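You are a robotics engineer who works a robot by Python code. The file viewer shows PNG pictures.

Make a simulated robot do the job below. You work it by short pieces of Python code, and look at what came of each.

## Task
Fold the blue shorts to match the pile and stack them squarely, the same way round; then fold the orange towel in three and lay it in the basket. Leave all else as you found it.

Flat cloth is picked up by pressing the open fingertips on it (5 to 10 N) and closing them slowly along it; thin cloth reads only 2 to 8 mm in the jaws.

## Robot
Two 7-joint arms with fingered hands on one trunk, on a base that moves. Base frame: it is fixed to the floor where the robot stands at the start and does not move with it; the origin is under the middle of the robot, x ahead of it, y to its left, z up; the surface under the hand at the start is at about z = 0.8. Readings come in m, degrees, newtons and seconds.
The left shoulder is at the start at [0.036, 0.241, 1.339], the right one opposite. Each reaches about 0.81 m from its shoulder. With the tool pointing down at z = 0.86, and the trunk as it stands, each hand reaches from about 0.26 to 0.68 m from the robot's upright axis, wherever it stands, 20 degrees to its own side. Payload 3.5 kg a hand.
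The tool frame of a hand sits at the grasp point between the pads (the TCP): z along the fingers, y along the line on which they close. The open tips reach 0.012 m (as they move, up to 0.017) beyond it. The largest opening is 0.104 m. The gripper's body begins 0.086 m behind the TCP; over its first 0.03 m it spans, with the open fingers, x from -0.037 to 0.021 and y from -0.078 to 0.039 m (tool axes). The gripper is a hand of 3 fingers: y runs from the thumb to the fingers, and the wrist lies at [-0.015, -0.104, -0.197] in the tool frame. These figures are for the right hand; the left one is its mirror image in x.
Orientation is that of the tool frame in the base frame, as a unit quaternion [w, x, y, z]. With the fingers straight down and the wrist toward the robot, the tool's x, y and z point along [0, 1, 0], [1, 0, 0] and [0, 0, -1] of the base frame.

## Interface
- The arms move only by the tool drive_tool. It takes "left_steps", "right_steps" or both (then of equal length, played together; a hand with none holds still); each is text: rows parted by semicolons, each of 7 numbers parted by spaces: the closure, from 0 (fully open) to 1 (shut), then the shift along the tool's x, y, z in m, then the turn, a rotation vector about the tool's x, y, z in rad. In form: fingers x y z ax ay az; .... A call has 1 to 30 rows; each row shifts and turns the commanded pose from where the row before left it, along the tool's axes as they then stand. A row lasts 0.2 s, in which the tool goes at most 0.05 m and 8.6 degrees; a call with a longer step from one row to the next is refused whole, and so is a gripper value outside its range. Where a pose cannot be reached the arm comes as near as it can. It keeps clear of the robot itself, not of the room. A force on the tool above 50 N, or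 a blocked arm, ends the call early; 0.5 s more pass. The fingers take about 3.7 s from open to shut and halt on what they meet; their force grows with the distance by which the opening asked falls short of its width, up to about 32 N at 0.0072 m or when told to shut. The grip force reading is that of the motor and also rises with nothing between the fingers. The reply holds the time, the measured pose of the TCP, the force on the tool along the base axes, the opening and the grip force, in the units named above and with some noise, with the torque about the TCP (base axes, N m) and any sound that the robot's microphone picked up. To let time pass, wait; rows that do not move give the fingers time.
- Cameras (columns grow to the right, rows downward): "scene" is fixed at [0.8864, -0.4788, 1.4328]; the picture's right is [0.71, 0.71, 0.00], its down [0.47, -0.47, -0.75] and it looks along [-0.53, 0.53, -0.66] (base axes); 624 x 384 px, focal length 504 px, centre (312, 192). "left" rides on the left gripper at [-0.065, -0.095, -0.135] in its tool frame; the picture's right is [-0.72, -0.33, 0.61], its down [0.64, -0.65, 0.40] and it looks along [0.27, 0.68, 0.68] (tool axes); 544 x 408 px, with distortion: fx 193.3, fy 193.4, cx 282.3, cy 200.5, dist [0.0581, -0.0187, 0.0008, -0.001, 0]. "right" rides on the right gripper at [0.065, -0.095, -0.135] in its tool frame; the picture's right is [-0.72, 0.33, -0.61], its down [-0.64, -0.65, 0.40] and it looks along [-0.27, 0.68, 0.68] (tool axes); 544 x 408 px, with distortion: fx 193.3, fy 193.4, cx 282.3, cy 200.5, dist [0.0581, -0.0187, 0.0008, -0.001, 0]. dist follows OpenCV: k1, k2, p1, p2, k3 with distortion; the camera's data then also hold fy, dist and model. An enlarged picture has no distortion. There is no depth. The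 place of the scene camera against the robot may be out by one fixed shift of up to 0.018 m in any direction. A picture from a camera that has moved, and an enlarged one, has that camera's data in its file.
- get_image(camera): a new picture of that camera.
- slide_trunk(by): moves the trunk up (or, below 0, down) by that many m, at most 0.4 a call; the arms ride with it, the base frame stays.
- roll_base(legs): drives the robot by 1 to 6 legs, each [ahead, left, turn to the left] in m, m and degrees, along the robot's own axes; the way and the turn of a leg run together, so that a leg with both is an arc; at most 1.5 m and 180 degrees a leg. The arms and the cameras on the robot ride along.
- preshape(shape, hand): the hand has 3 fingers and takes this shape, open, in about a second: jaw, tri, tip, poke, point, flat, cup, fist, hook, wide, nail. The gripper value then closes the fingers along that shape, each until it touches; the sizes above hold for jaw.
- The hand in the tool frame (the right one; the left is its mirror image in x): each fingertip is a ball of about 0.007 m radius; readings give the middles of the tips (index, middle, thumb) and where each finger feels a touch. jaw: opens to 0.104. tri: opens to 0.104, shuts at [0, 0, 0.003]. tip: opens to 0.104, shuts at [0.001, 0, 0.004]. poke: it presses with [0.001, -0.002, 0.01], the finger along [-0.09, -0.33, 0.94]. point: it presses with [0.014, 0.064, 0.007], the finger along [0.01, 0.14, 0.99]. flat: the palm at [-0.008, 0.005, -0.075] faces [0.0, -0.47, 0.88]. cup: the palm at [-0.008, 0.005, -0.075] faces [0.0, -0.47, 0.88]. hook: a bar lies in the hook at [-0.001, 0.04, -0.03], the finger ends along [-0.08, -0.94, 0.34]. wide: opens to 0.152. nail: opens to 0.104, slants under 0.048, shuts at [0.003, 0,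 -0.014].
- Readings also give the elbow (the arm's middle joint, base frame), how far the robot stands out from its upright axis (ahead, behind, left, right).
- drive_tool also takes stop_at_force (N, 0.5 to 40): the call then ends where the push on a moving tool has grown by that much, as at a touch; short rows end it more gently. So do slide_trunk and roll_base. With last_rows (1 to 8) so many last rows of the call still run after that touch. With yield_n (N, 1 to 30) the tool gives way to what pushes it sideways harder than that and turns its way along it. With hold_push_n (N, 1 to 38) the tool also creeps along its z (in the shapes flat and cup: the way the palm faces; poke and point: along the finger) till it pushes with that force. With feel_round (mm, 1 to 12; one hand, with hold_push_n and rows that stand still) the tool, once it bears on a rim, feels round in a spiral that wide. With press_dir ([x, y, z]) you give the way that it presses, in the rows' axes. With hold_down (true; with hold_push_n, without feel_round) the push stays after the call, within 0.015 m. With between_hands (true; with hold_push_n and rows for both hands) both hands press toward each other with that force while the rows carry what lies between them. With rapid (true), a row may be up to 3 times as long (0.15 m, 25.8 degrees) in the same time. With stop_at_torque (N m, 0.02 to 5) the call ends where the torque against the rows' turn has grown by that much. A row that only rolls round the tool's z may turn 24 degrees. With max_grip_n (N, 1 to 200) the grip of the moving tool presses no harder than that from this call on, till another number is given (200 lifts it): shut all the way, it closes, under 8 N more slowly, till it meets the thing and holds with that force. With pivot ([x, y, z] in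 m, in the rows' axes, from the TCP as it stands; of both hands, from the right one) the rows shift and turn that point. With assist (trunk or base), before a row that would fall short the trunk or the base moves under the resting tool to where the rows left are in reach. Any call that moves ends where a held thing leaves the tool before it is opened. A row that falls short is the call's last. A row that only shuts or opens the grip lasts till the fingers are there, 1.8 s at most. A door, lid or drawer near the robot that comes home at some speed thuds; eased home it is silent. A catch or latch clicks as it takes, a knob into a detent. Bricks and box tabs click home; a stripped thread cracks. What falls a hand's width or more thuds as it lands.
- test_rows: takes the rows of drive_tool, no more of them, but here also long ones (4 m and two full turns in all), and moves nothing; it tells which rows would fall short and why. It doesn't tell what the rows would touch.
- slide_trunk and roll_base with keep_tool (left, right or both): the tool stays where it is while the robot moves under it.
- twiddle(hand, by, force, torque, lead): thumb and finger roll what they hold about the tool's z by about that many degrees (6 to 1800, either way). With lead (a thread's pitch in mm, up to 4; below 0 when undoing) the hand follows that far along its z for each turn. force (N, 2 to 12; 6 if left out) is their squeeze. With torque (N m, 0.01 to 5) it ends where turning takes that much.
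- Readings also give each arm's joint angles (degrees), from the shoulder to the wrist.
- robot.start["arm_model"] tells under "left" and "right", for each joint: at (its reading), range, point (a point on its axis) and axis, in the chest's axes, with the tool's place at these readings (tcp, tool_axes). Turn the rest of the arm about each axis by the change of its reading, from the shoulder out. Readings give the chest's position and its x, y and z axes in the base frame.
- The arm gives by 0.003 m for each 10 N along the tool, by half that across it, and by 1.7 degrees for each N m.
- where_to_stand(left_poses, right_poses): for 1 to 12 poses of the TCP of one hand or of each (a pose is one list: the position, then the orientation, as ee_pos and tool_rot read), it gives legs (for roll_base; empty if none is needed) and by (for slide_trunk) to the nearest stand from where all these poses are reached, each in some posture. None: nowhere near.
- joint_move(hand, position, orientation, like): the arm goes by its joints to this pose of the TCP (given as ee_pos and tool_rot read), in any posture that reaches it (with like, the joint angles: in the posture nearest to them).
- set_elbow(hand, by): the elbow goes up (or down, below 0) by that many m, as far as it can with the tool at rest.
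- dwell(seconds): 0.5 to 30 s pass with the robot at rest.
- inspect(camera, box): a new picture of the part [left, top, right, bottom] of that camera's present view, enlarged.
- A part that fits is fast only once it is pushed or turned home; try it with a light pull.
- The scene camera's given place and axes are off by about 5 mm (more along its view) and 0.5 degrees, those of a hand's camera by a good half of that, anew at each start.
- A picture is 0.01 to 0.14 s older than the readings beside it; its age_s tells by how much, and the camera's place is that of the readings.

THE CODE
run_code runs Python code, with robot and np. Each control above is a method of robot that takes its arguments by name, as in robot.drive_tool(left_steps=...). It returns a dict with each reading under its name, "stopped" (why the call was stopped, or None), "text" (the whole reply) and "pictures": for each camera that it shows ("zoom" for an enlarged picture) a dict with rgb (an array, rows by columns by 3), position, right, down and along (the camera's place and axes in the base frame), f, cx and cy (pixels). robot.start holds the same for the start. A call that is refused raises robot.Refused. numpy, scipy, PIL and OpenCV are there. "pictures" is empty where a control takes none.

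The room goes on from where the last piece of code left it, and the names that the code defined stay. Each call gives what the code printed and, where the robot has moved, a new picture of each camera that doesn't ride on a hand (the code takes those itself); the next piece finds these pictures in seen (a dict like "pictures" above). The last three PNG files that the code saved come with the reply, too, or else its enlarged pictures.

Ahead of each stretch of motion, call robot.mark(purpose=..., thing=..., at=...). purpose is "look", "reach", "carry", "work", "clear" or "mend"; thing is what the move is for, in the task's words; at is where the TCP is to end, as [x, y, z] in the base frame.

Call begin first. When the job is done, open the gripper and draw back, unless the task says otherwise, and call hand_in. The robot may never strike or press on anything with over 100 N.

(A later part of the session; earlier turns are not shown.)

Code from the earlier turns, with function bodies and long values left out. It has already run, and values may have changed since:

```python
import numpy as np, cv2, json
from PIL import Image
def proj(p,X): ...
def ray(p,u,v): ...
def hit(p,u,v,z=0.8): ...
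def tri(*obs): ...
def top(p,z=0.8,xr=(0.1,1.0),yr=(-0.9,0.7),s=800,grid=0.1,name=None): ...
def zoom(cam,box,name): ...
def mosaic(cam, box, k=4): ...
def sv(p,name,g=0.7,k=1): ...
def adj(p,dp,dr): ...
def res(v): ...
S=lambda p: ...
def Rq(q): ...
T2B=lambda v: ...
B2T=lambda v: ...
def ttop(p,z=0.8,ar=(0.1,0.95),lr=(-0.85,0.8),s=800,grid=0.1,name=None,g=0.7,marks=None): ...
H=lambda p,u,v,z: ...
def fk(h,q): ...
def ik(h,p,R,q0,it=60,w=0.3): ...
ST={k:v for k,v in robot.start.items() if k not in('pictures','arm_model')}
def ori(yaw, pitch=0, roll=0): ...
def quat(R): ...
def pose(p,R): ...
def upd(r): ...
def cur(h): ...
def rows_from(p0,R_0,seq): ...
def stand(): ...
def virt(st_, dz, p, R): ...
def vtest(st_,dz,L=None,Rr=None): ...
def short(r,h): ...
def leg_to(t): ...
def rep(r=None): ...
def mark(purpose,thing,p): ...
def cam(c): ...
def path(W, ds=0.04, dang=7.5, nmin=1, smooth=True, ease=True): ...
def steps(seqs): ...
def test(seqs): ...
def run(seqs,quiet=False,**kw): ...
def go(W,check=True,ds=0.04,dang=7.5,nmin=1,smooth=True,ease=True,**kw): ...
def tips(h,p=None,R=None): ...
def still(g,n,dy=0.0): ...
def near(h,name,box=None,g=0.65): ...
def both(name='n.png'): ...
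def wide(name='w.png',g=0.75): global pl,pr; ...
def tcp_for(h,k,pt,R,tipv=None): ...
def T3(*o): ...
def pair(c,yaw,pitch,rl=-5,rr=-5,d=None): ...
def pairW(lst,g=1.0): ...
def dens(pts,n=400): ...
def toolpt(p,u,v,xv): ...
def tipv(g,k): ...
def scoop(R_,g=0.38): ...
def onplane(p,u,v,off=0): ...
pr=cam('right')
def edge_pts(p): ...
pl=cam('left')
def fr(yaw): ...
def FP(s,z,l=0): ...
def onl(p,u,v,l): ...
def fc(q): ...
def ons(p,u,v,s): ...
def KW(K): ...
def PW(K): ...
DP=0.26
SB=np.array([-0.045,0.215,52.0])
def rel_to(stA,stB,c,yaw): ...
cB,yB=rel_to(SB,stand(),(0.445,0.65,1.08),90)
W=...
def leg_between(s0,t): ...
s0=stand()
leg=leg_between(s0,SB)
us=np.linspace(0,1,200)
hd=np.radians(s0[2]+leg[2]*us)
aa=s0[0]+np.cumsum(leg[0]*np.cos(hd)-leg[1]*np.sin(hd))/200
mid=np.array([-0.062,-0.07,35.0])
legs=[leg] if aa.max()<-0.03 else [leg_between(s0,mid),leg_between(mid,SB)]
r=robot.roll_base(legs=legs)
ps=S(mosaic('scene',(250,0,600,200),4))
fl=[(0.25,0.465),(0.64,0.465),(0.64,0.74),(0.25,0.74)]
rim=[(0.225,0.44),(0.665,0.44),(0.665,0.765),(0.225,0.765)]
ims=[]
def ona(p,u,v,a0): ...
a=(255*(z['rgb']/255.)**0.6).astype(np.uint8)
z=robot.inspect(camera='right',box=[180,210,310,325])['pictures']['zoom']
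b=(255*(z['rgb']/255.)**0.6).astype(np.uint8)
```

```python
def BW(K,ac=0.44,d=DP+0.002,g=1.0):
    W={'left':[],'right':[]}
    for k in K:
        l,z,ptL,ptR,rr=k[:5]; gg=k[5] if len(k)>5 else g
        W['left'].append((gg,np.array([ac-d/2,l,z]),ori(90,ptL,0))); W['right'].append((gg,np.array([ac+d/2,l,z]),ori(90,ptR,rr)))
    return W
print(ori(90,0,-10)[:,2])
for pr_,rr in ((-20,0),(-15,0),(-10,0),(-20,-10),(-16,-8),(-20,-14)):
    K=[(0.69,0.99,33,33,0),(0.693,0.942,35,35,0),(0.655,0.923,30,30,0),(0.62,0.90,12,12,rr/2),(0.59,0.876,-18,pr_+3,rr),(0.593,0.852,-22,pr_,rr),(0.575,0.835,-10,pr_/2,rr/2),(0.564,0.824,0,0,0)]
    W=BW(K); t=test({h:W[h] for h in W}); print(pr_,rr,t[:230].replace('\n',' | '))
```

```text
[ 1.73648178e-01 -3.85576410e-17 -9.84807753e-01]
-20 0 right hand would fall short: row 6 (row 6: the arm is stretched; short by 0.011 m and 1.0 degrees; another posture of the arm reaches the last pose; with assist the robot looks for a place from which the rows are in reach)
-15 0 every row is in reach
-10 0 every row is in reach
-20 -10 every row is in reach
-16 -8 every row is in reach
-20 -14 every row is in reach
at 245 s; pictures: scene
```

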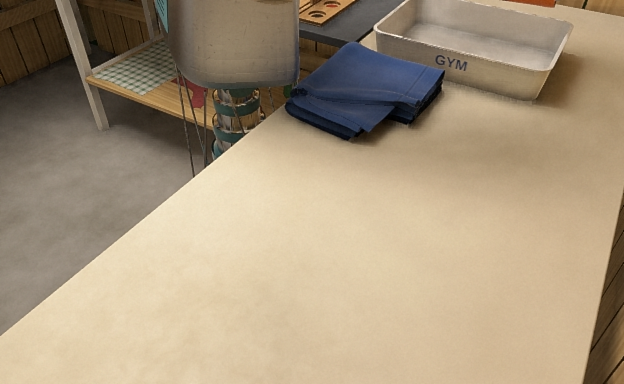

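```python
K=[(0.69,0.99,33,33,0),(0.697,0.945,35,35,0),(0.658,0.924,30,30,0),(0.622,0.902,12,12,-3),(0.596,0.882,-12,-12,-5)]
mark('carry','orange towel',(0.442,0.565,0.824))
r=go(BW(K,0.442),ds=0.015,dang=5)
ps=S(mosaic('scene',(360,0,600,130),5)); sv(ps,'s.png',0.8,1)
wide()
print(ST['left_fingertips'],ST['right_fingertips'])
```

```text
stopped: None  t= 249.7
["left joints allow a turn about the tool's z of: [160.0, -40.0]", "right joints allow a turn about the tool's z of: [100.0, -10.0]"]
left [0.3117 0.5962 0.8826] z [ 0.   -0.21 -0.98] y [ 0.    0.98 -0.21] w 0.003 gf 32.1 F [ 0.3  0.8 -0.6] elb [0.03 0.63 1.11] q [ 87  -3 -88  75  55 -99 114]
right [0.5729 0.5958 0.8827] z [ 0.08 -0.2  -0.98] y [ 0.    0.98 -0.2 ] w 0.0 gf 32.4 F [-1.1 -0.1 -0.1] elb [0.46 0.28 1.12] q [ 88  27 -80  46  84 -62 -22]
stand [-3.80e-02  2.15e-01  5.24e+01] chest [-0.004  0.259  1.172] [0.063 0.144 0.988] [0.73, 0.24, 0.3, 0.42]
[[-0.0061, 0.0087, 0.0041], [0.0108, 0.0107, 0.0036], [0.0013, -0.0115, 0.0024]] [[0.0058, 0.0105, 0.0049], [-0.0122, 0.0028, 0.0017], [0.0087, -0.0104, 0.004]]
at 250 s; pictures: scene, s.png, w.png
```

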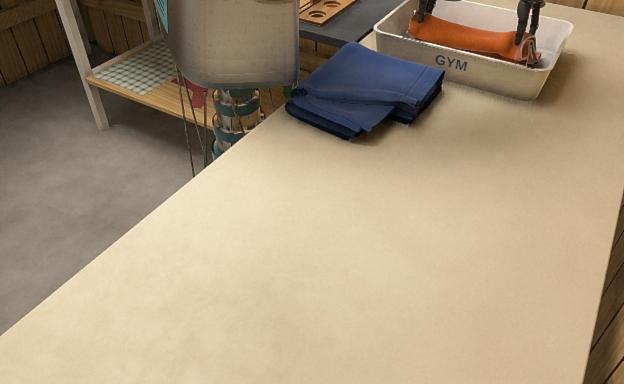

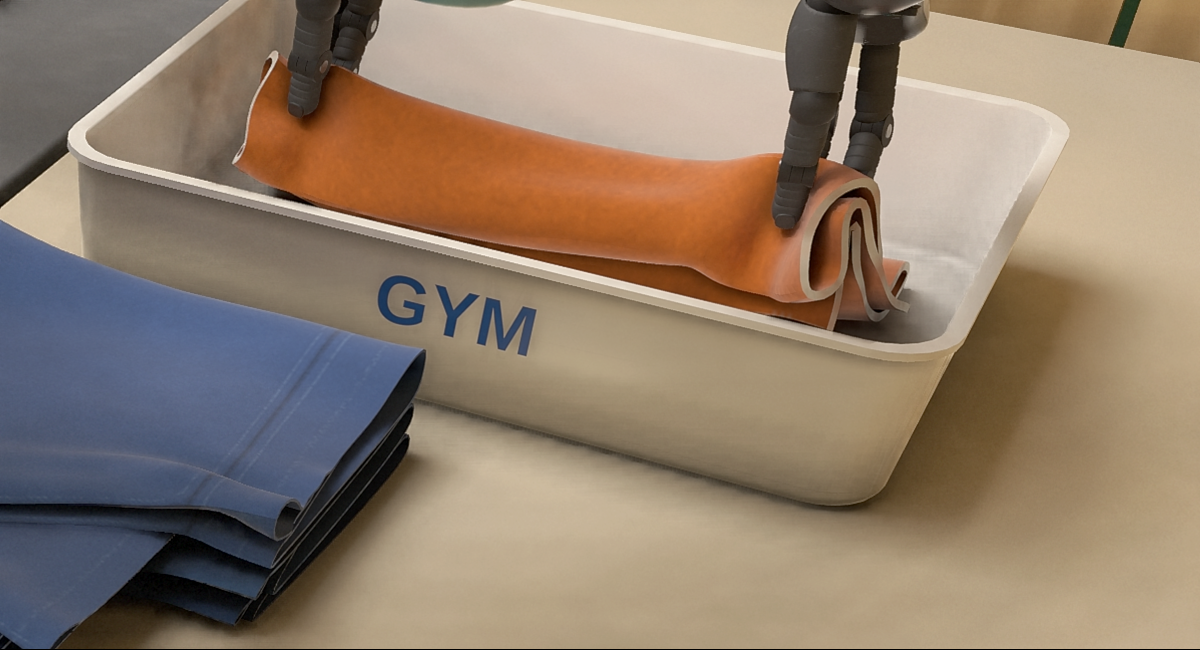

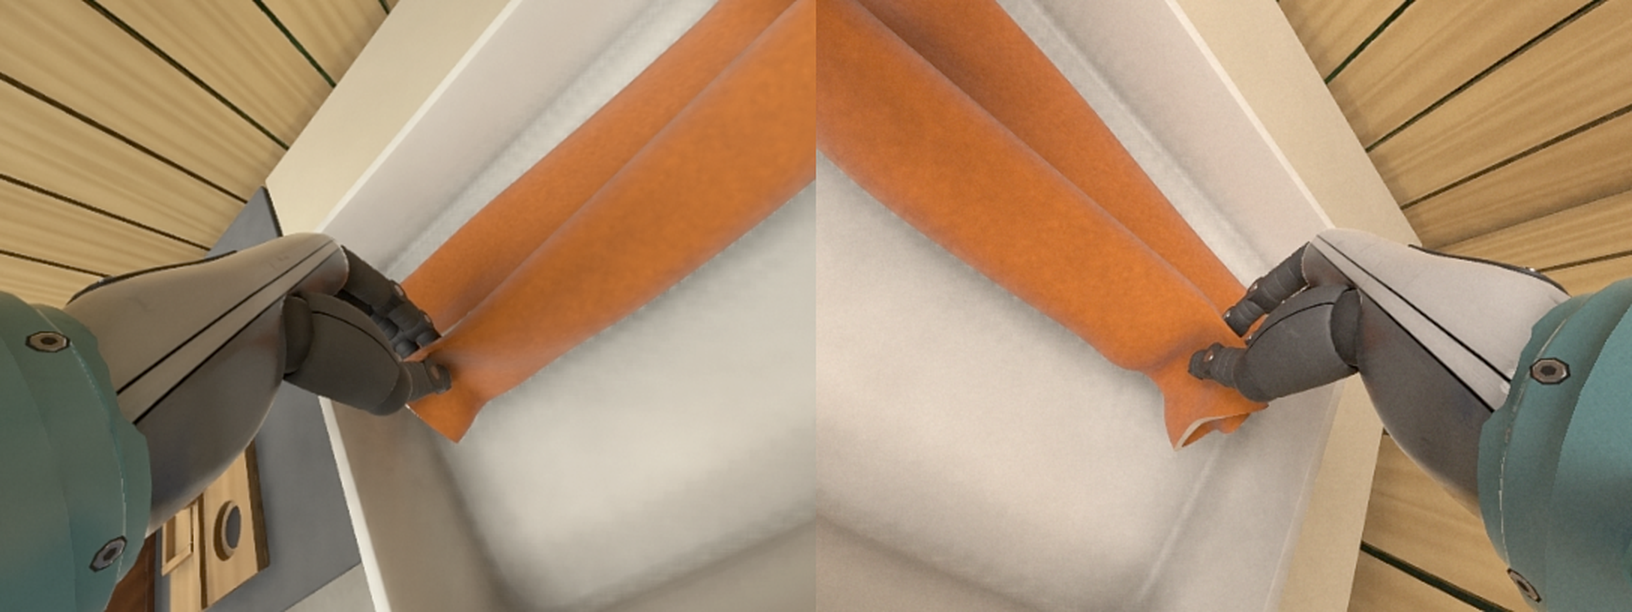

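```python
z=S(robot.inspect(camera='scene',box=[490,20,560,75])['pictures']['zoom']); sv(z,'z.png',0.7,2.0); zs=z
print(z['rgb'].shape)
for a0 in (0.605,0.612):
    print(a0,[ona(ps,u,v,a0).round(3) for u,v in ((853,228),(832,328),(805,280),(905,268),(875,318))])
for u,v in ((600,105),(480,212),(420,268)): print('F2',H(pl,u/1.5,v/1.5,0.815).round(3))
for u,v in ((1030,25),(1150,185),(1230,285)): print('F2',H(pr,(u-816)/1.5,v/1.5,0.815).round(3))
```

```text
(384, 624, 3)
0.605 [array([0.605, 0.48 , 0.926]), array([0.605, 0.517, 0.861]), array([0.605, 0.37 , 0.947]), array([0.605, 0.774, 0.784]), array([0.605, 0.699, 0.786])]
0.612 [array([0.612, 0.417, 0.953]), array([0.612, 0.452, 0.891]), array([0.612, 0.314, 0.973]), array([0.612, 0.696, 0.818]), array([0.612, 0.624, 0.821])]
F2 [0.507 0.702 0.815]
F2 [0.393 0.706 0.815]
F2 [0.317 0.706 0.815]
F2 [0.338 0.712 0.815]
F2 [0.463 0.692 0.815]
F2 [0.57  0.68  0.815]
at 250 s; pictures: z.png
```

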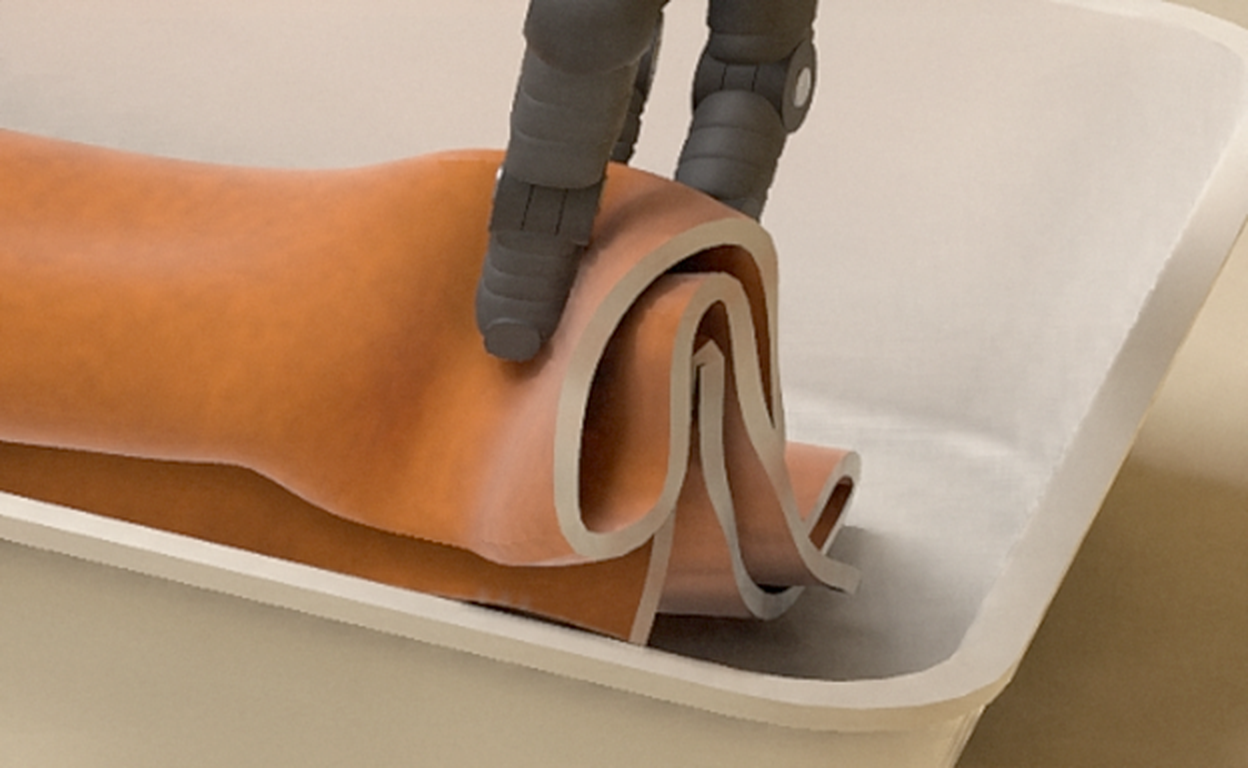

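```python
def onl2(p,u,v,l0):
    a=H(p,u,v,0.8); b=H(p,u,v,1.0); t=(l0-a[1])/(b[1]-a[1]); return a+t*(b-a)
print([onl2(zs,u/2,v/2,0.59).round(3) for u,v in ((705,350),(640,645),(520,612),(470,602))], onl2(zs,300,278,0.57).round(3), onl2(zs,50,225,0.565).round(3))
for pr_,rr in ((-18,-6),(-16,-10),(-13,-10),(-13,-13)):
    K=[(0.586,0.877,-16,pr_,rr),(0.600,0.868,-18,pr_,rr),(0.616,0.854,-18,pr_,rr)]
    t=test(path(BW(K,0.442),0.008,4)); print(pr_,rr,t[:160])
```

```text
[array([0.593, 0.59 , 0.88 ]), array([0.597, 0.59 , 0.825]), array([0.575, 0.59 , 0.825]), array([0.566, 0.59 , 0.825])] [0.588 0.57  0.848] [0.5   0.565 0.849]
-18 -6 right hand would fall short: row 7 (row 7: the arm is stretched; short by 0.007 m and 0.0 degrees; the last pose is in reach with the trunk moved by -0.15 m; wi
-16 -10 every row is in reach
-13 -10 every row is in reach
-13 -13 every row is in reach
at 250 s; pictures: scene
```

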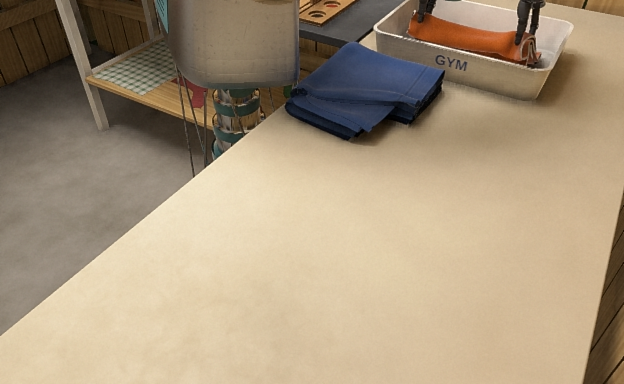

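```python
K=[(0.585,0.875,-16,-15,-8),(0.600,0.863,-18,-16,-10),(0.616,0.850,-18,-15,-10)]
mark('carry','orange towel',(0.442,0.575,0.824))
r=go(BW(K,0.442),ds=0.008,dang=4)
ps=S(mosaic('scene',(360,0,600,130),5)); sv(ps,'s.png',0.8,1)
wide()
zs=S(robot.inspect(camera='scene',box=[490,20,560,75])['pictures']['zoom']); sv(zs,'z.png',0.7,2.0)
```

```text
stopped: None  t= 252.1
["left joints allow a turn about the tool's z of: [140.0, -30.0]", "right joints allow a turn about the tool's z of: [80.0, 0.0]"]
left [0.3101 0.6161 0.8506] z [-0.   -0.31 -0.95] y [ 0.    0.95 -0.31] w 0.003 gf 32.2 F [1.  0.6 1.3] elb [0.02 0.63 1.09] q [ 84  -1 -88  68  57 -92 107]
right [0.5727 0.6162 0.8507] z [ 0.18 -0.26 -0.95] y [ 0.    0.97 -0.26] w 0.0 gf 31.7 F [-1.3 -1.2  2.6] elb [0.42 0.32 1.11] q [ 86  16 -81  32  80 -59 -27]
stand [-3.80e-02  2.15e-01  5.25e+01] chest [-0.004  0.259  1.173] [0.062 0.142 0.988] [0.75, 0.24, 0.29, 0.36]
at 252 s; pictures: scene, s.png, w.png, z.png
```

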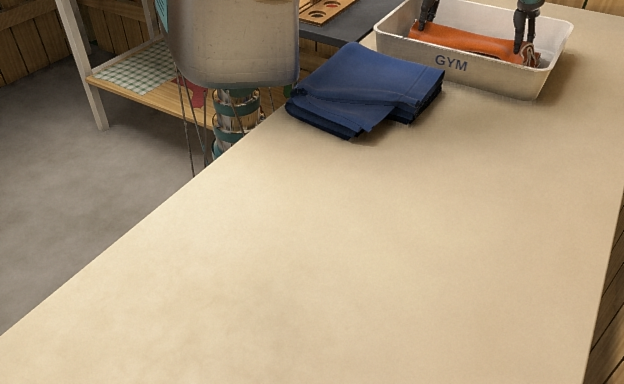

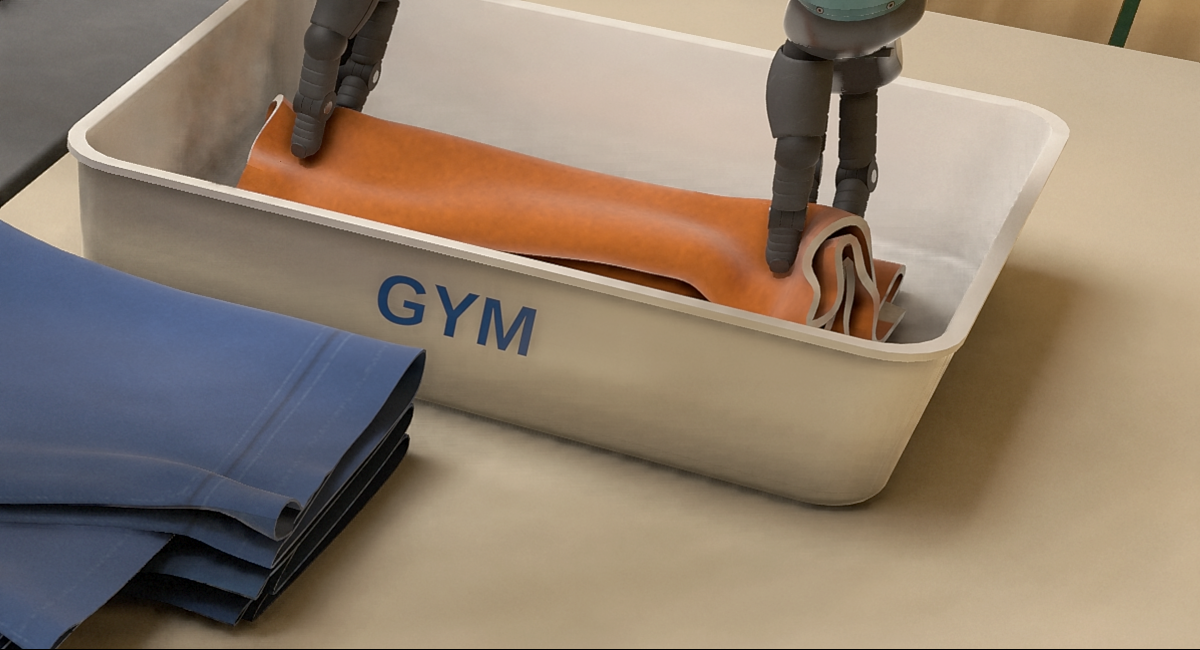

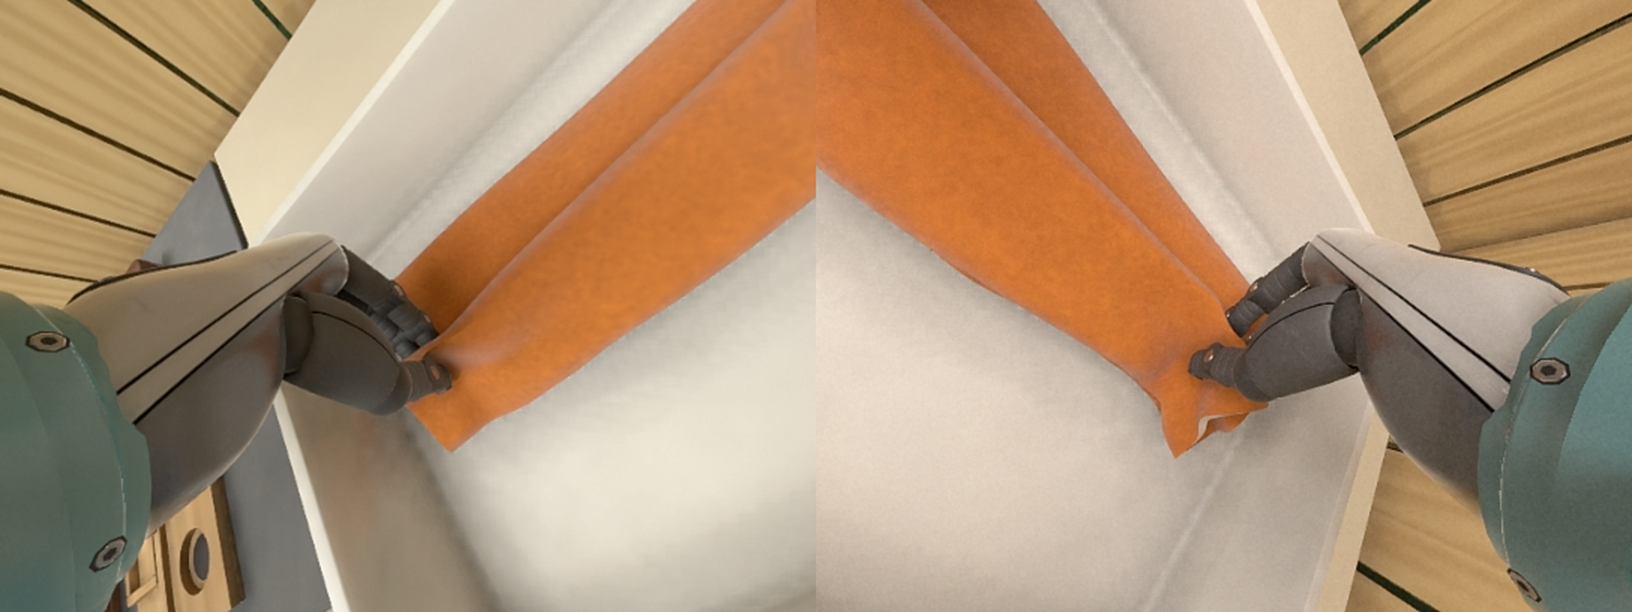

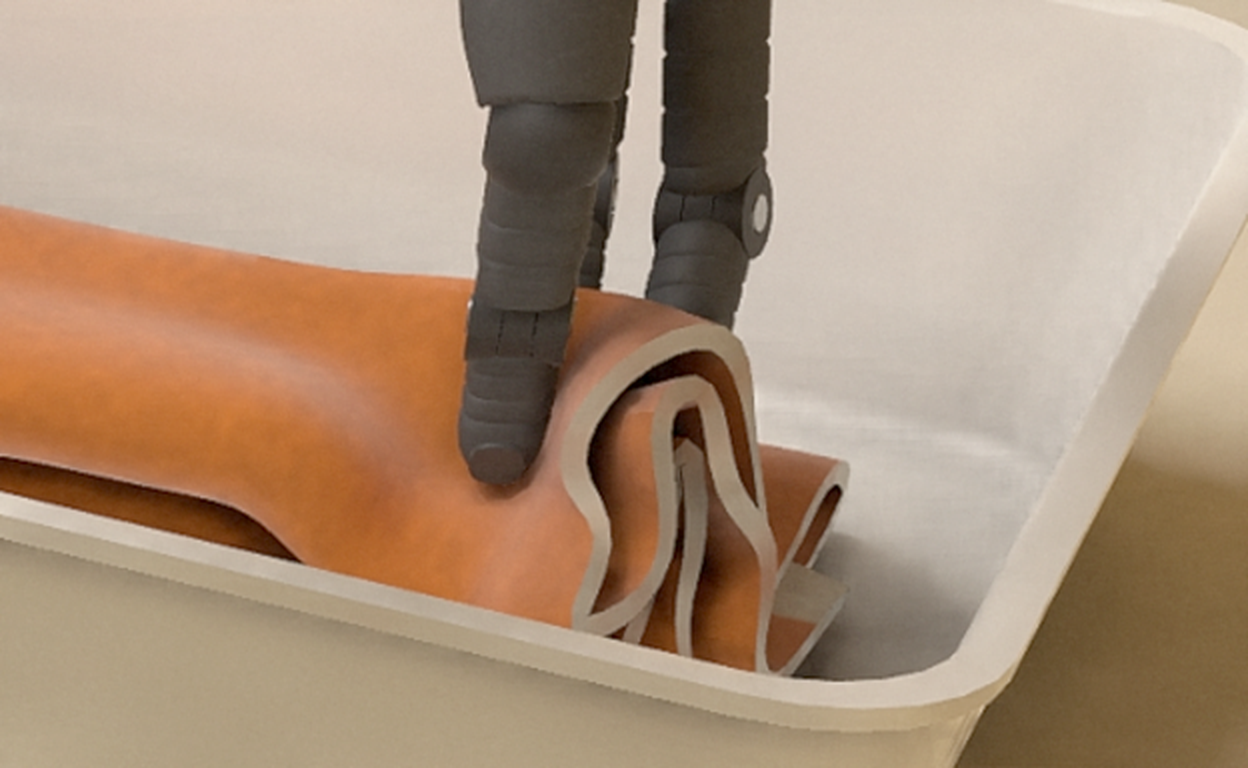

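```python
K=[(0.600,0.841,-13,-12,-7),(0.580,0.833,-5,-5,-3)]
mark('carry','orange towel',(0.442,0.578,0.83))
r=go(BW(K,0.442),ds=0.007,dang=3.5)
ps=S(mosaic('scene',(360,0,600,130),5)); sv(ps,'s.png',0.8,1)
wide()
a=ttop(pl,0.812,ar=(0.2,0.7),lr=(0.42,0.8),s=1500,grid=0.05); b=ttop(pr,0.812,ar=(0.2,0.7),lr=(0.42,0.8),s=1500,grid=0.05)
Image.fromarray(np.hstack([a,b])).save('t.png')
print(tips('left').round(3),tips('right').round(3))
```

```text
stopped: None  t= 253.8
["left joints allow a turn about the tool's z of: [100.0, -30.0]", "right joints allow a turn about the tool's z of: [110.0, -20.0]"]
left [0.3116 0.581  0.8357] z [ 0.   -0.08 -1.  ] y [-0.    1.   -0.08] w 0.003 gf 31.8 F [3.9 2.4 6.1] elb [0.04 0.6  1.08] q [ 83  -8 -95  72  48 -99 120]
right [0.5714 0.5824 0.837 ] z [ 0.05 -0.08 -1.  ] y [-0.    1.   -0.08] w 0.0 gf 31.7 F [-2.4  2.4  7.6] elb [0.47 0.24 1.09] q [ 80  33 -78  54  86 -50 -23]
stand [-3.80e-02  2.15e-01  5.25e+01] chest [-0.005  0.259  1.173] [0.062 0.142 0.988] [0.71, 0.24, 0.3, 0.45]
[[0.318 0.589 0.831]
 [0.301 0.591 0.83 ]
 [0.31  0.569 0.834]] [[0.566 0.594 0.831]
 [0.582 0.585 0.834]
 [0.562 0.574 0.834]]
at 254 s; pictures: scene, s.png, w.png, t.png
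```

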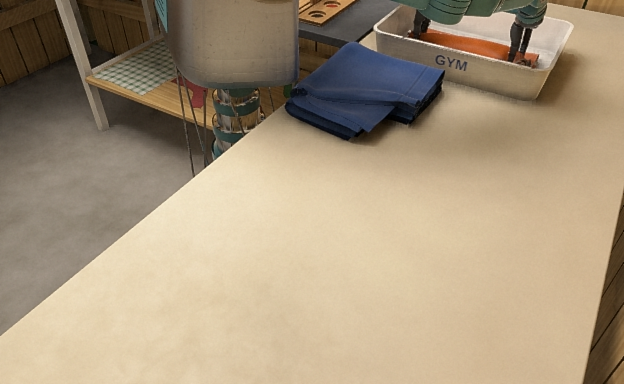

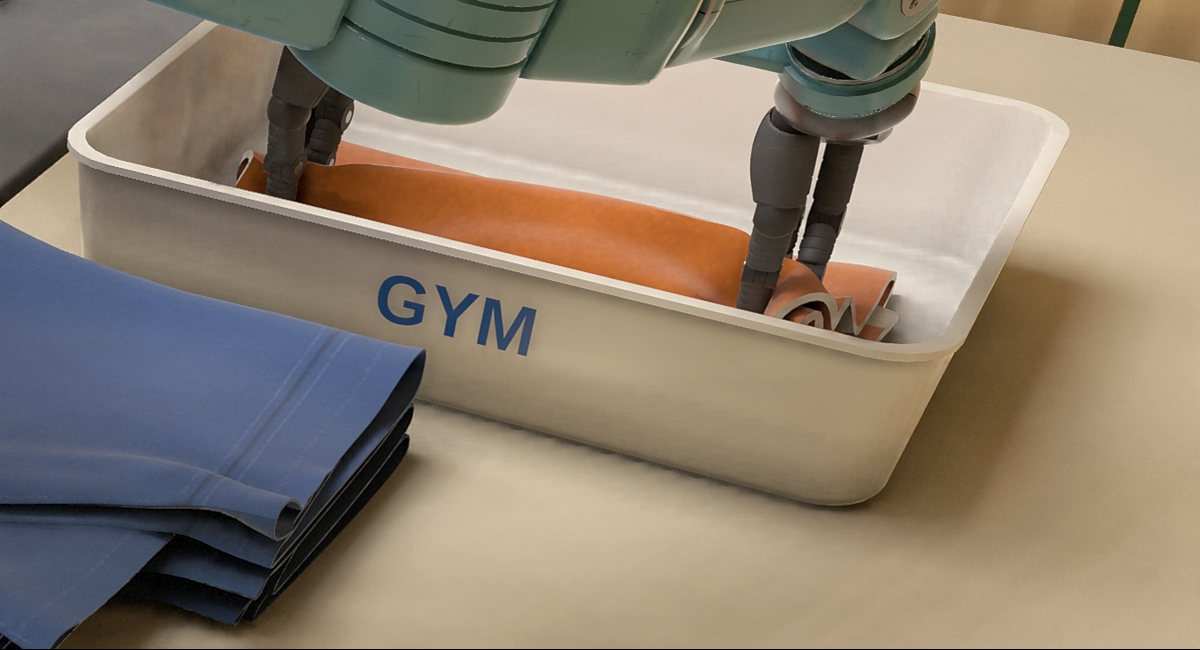

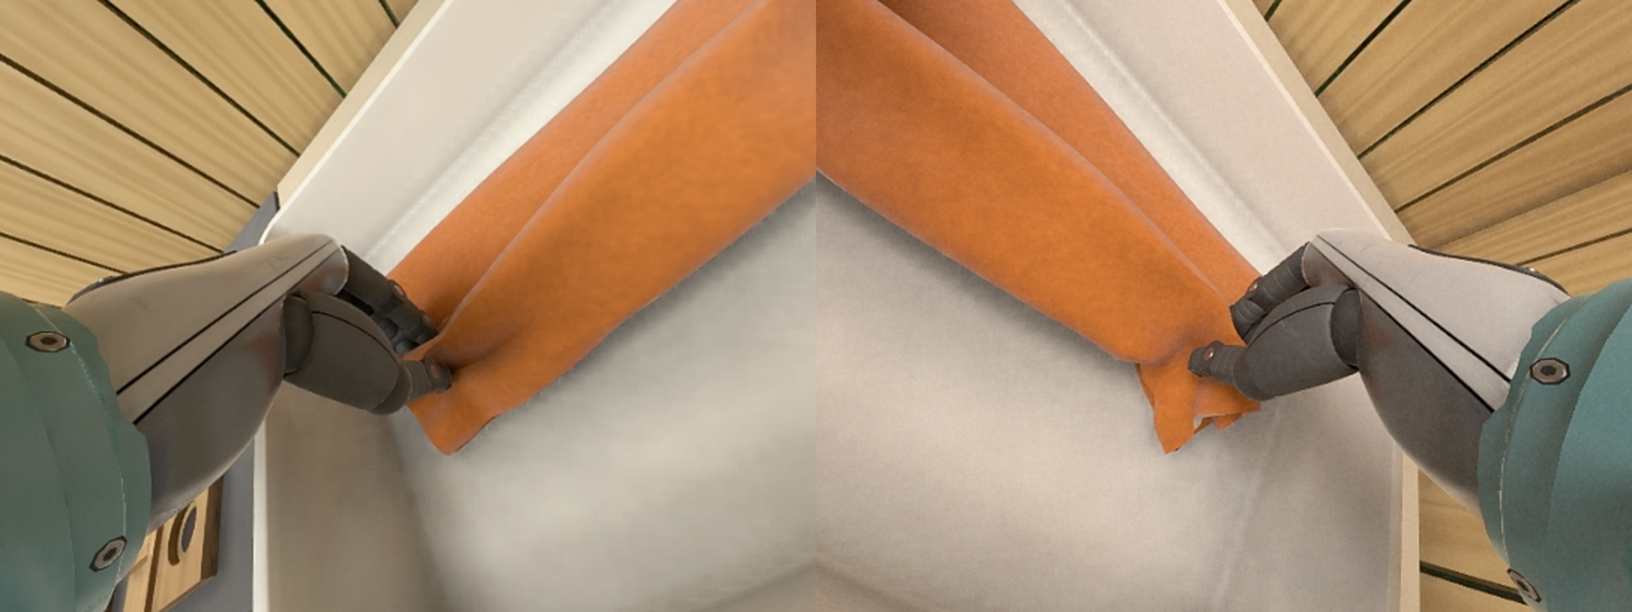

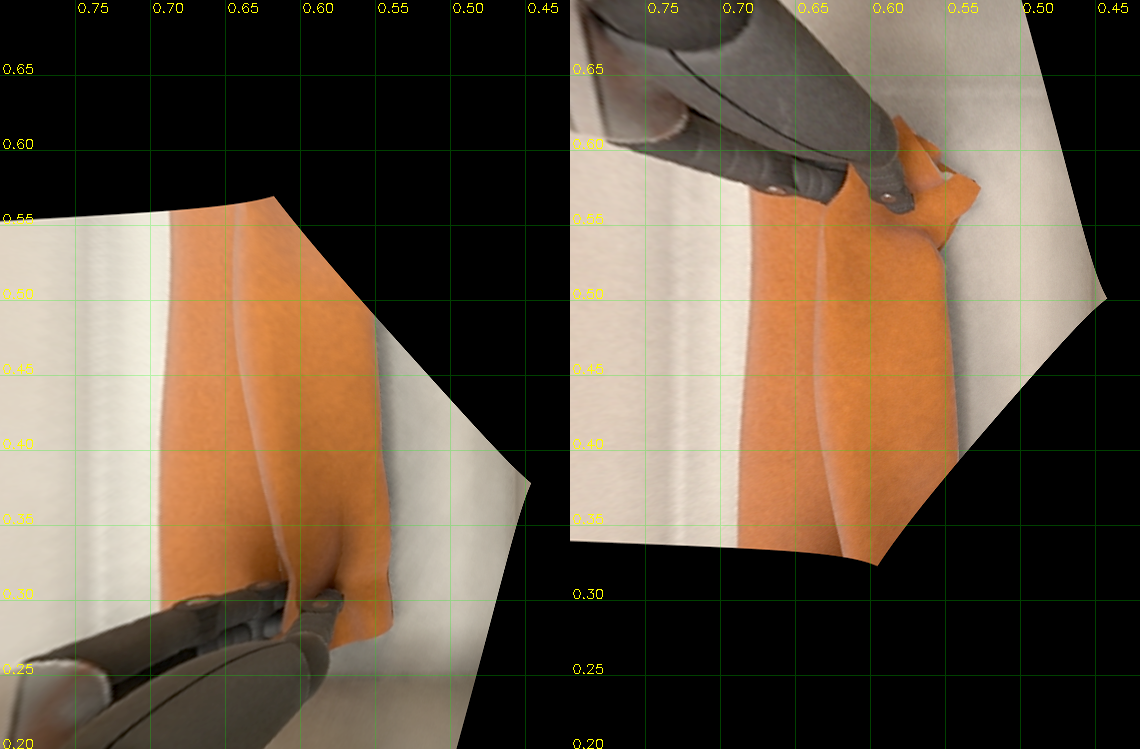

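```python
mark('clear','orange towel',(0.442,0.57,0.836))
r=go(BW([(0.580,0.8385,-2,-2,-1)],0.442),nmin=2,ds=0.007,dang=3.5)
W=BW([(0.571,0.835,0,0,0,0.36)],0.442)
s=path(W,0.04,7.5,13,True,False)
r=run(s)
print(tips('left').round(3),tips('right').round(3))
ps=S(mosaic('scene',(360,0,600,130),5)); sv(ps,'s.png',0.8,1)
wide()
a=ttop(pl,0.815,ar=(0.2,0.7),lr=(0.42,0.8),s=1500,grid=0.05); b=ttop(pr,0.815,ar=(0.2,0.7),lr=(0.42,0.8),s=1500,grid=0.05)
Image.fromarray(np.hstack([a,b])).save('t.png')
```

```text
stopped: None  t= 254.9
["left joints allow a turn about the tool's z of: [100.0, -30.0]", "right joints allow a turn about the tool's z of: [110.0, -20.0]"]
left [0.3113 0.5792 0.8373] z [ 0.   -0.04 -1.  ] y [-0.    1.   -0.04] w 0.0027 gf 31.6 F [3.9 2.  4.4] elb [0.05 0.6  1.08] q [  83   -8  -96   73   46 -100  121]
right [0.5729 0.5793 0.8374] z [ 0.02 -0.04 -1.  ] y [-0.    1.   -0.04] w 0.0 gf 31.8 F [-3.1  1.7  5.3] elb [0.47 0.23 1.08] q [ 79  35 -76  55  89 -49 -25]
stand [-3.80e-02  2.15e-01  5.25e+01] chest [-0.004  0.259  1.173] [0.062 0.142 0.988] [0.71, 0.24, 0.3, 0.46]
stopped: None  t= 258.8
["left joints allow a turn about the tool's z of: [100.0, -30.0]", "right joints allow a turn about the tool's z of: [120.0, -20.0]"]
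left [0.3106 0.5704 0.8334] z [-0.01  0.   -1.  ] y [0. 1. 0.] w 0.0697 gf 12.6 F [-0.7 -0.8  3.5] elb [0.05 0.59 1.08] q [  82  -10  -97   73   43 -102  122]
right [0.5746 0.5692 0.8327] z [ 0.  0. -1.] y [-0.  1.  0.] w 0.0705 gf 0.1 F [ 0.7 -0.4  2.3] elb [0.47 0.21 1.08] q [ 76  38 -75  58  90 -47 -26]
stand [-3.80e-02  2.15e-01  5.25e+01] chest [-0.004  0.259  1.172] [0.062 0.143 0.988] [0.72, 0.24, 0.3, 0.47]
[[0.317 0.614 0.83 ]
 [0.301 0.614 0.83 ]
 [0.31  0.532 0.831]] [[0.569 0.613 0.829]
 [0.585 0.613 0.829]
 [0.574 0.528 0.83 ]]
at 260 s; pictures: scene, s.png, w.png, t.png
```

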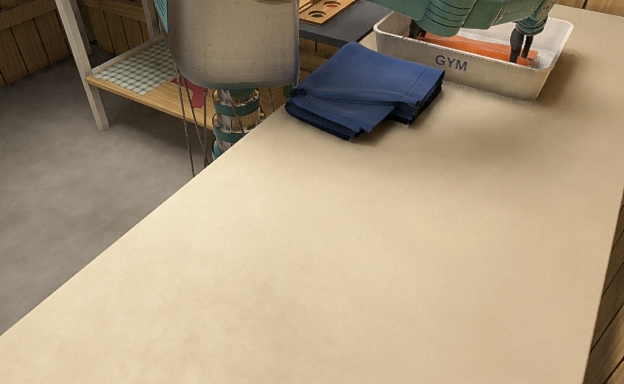

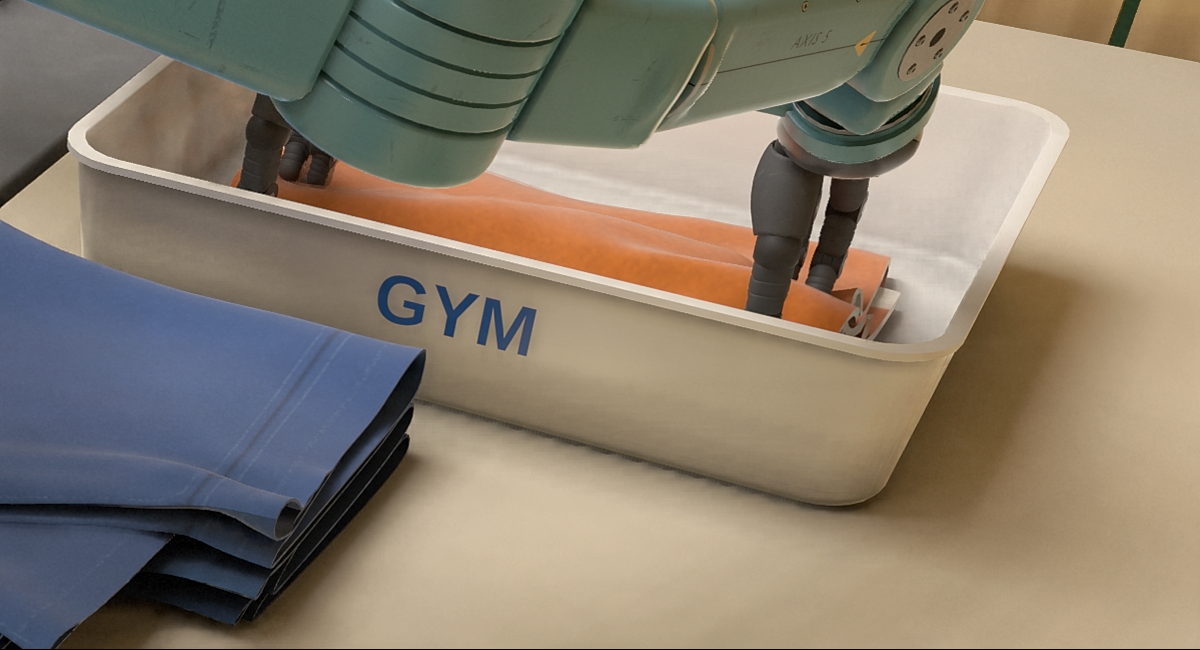

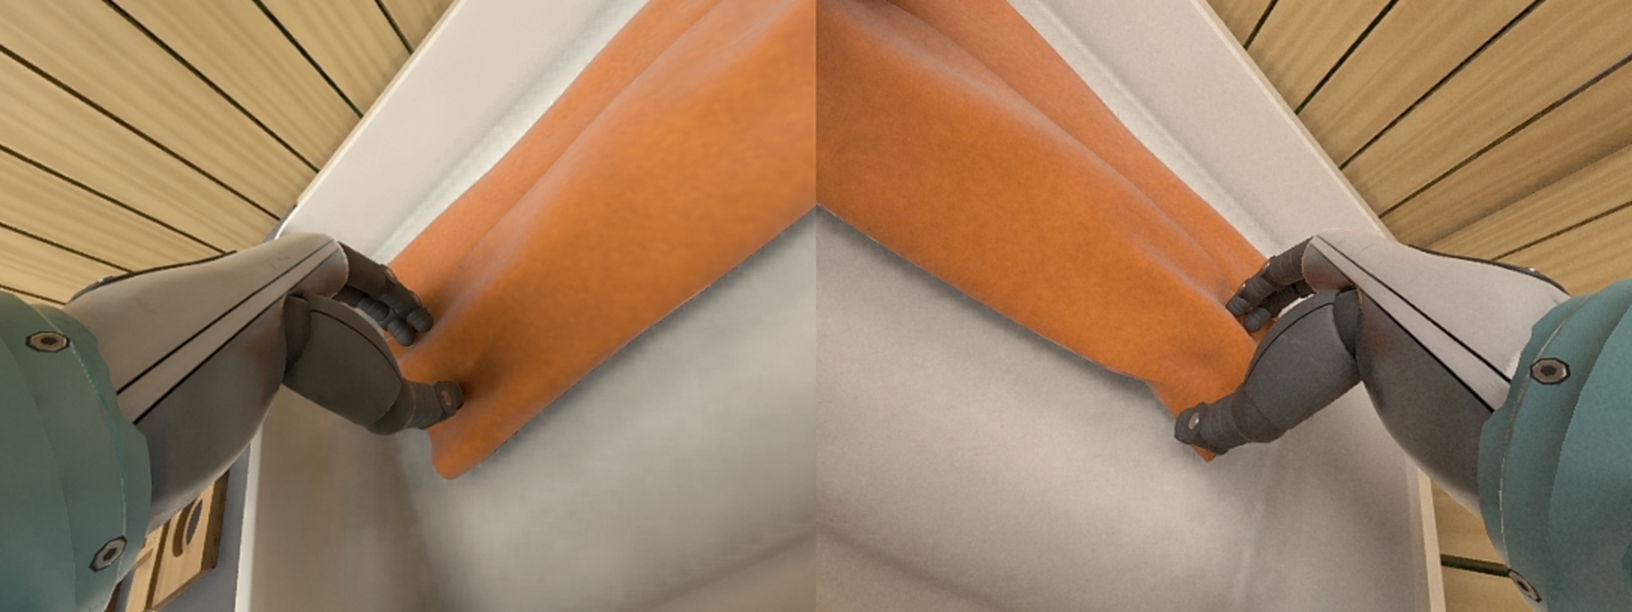

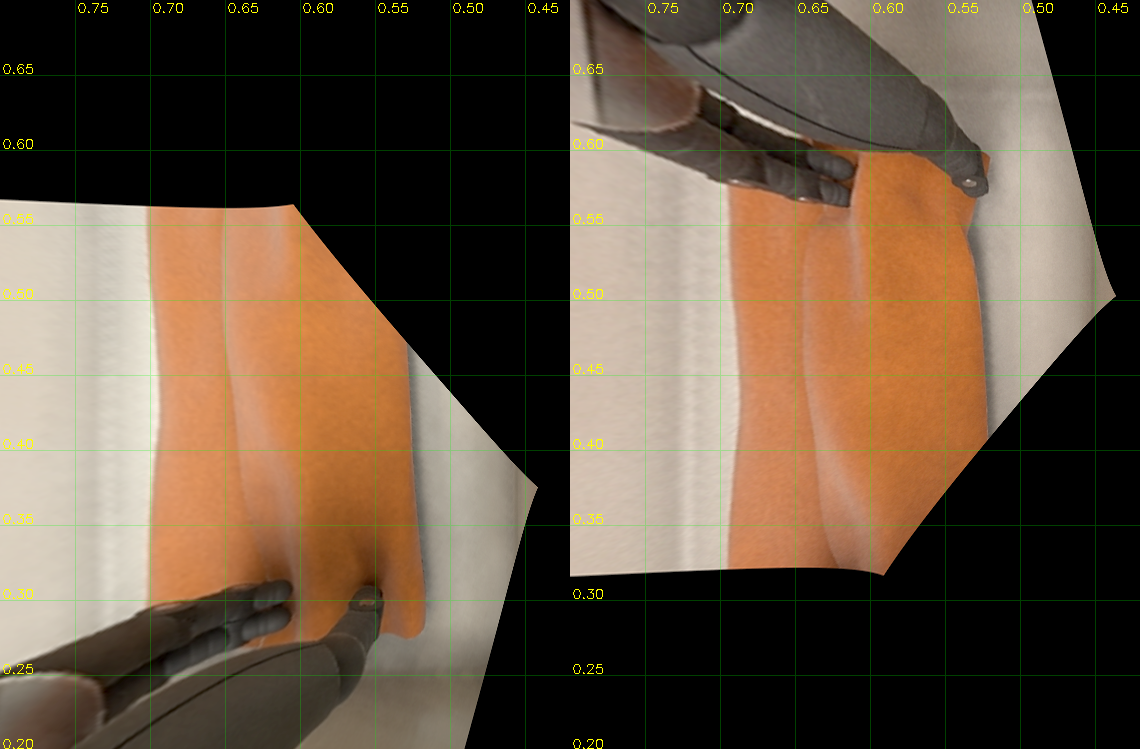

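```python
r=robot.get_image(camera='left'); print(r['text'])
zs=S(robot.inspect(camera='scene',box=[495,25,560,75])['pictures']['zoom']); sv(zs,'z.png',0.7,2.0)
z=robot.inspect(camera='left',box=[230,170,390,330])['pictures']['zoom']; a=(255*(z['rgb']/255.)**0.7).astype(np.uint8)
z=robot.inspect(camera='right',box=[180,160,340,320])['pictures']['zoom']; b=(255*(z['rgb']/255.)**0.7).astype(np.uint8)
Image.fromarray(np.hstack([a,b])).resize((1600,int(1600*a.shape[0]/(2*a.shape[1]))),Image.LANCZOS).save('z2.png')
```

```text
taken
at 260 s; pictures: z.png, z2.png
```

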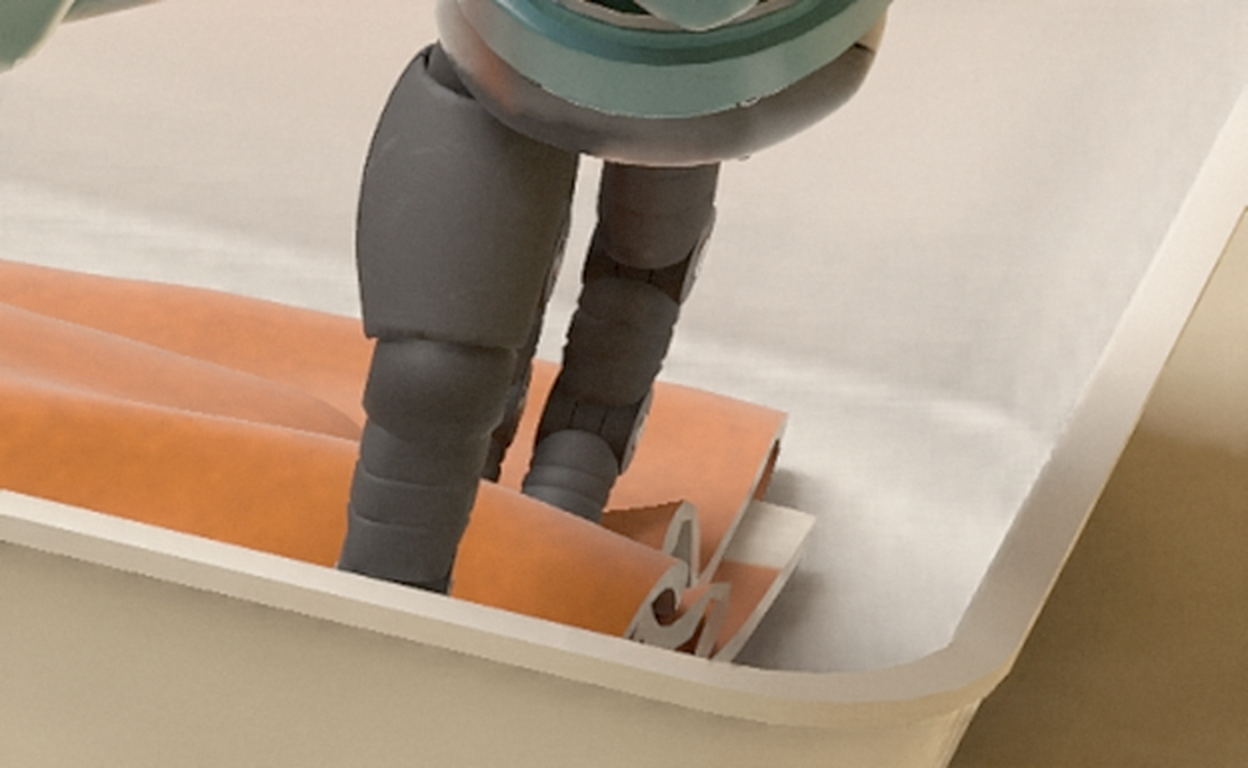

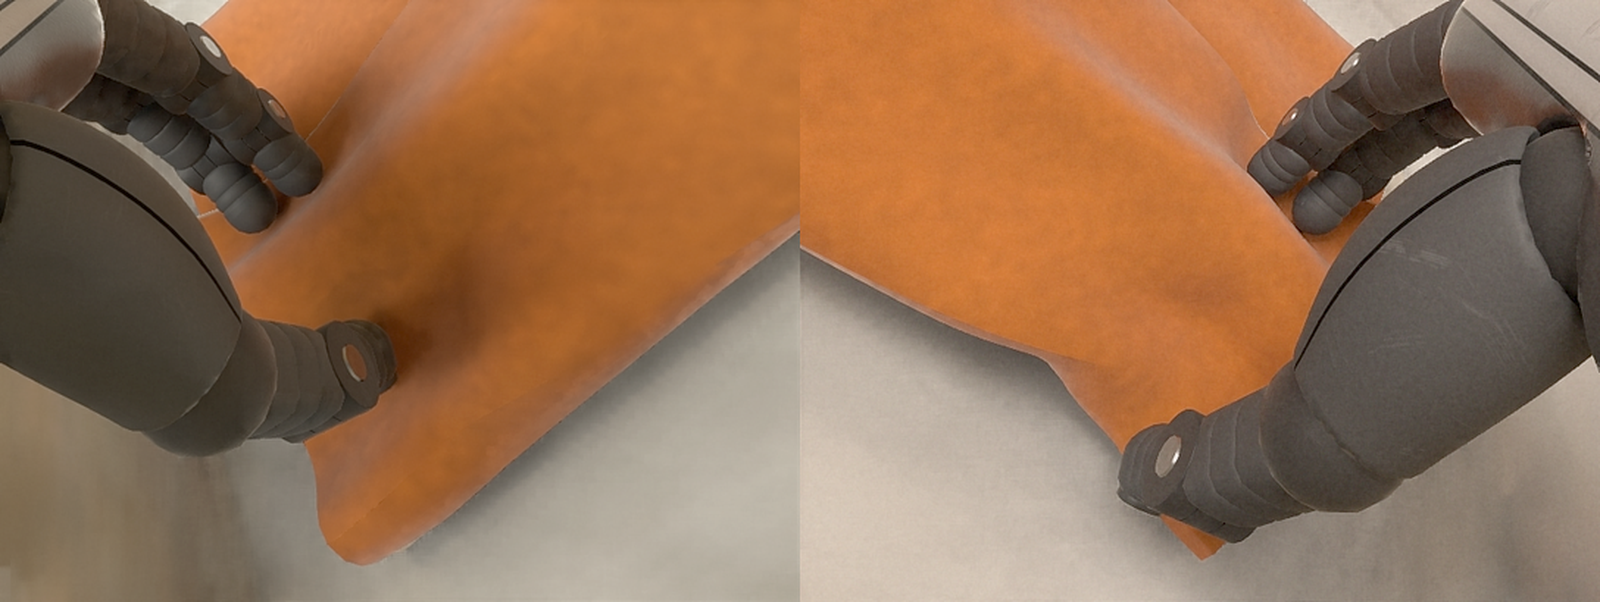

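```python
mark('clear','orange towel',(0.442,0.58,0.885))
r=go(BW([(0.572,0.86,0,0,0,0.30),(0.58,0.885,0,0,0,0.25)],0.442),ds=0.012)
print(tips('left').round(3),tips('right').round(3))
def bview():
    global ps
    ps=S(mosaic('scene',(360,0,600,130),5)); sv(ps,'s.png',0.8,1)
    wide()
    a=ttop(pl,0.82,ar=(0.2,0.7),lr=(0.42,0.8),s=1500,grid=0.05); b=ttop(pr,0.82,ar=(0.2,0.7),lr=(0.42,0.8),s=1500,grid=0.05)
    Image.fromarray(np.hstack([a,b])).save('t.png')
bview()
```

```text
stopped: None  t= 261.4
["left joints allow a turn about the tool's z of: [180.0, -40.0]", "right joints allow a turn about the tool's z of: [120.0, -30.0]"]
left [0.3106 0.5806 0.8844] z [-0.  0. -1.] y [0. 1. 0.] w 0.0791 gf 0.0 F [ 0.1 -0.5  0.5] elb [0.05 0.61 1.1 ] q [  86   -8  -92   77   46 -107  119]
right [0.5739 0.5806 0.8835] z [ 0. -0. -1.] y [-0.  1. -0.] w 0.0794 gf 0.1 F [ 0.1  0.1 -0.3] elb [0.48 0.22 1.1 ] q [ 81  38 -74  60  88 -53 -22]
stand [-3.80e-02  2.15e-01  5.25e+01] chest [-0.004  0.259  1.172] [0.062 0.143 0.988] [0.73, 0.24, 0.3, 0.47]
[[0.317 0.627 0.88 ]
 [0.3   0.626 0.88 ]
 [0.31  0.534 0.882]] [[0.568 0.626 0.879]
 [0.585 0.627 0.88 ]
 [0.574 0.534 0.881]]
at 261 s; pictures: scene, s.png, w.png, t.png
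```

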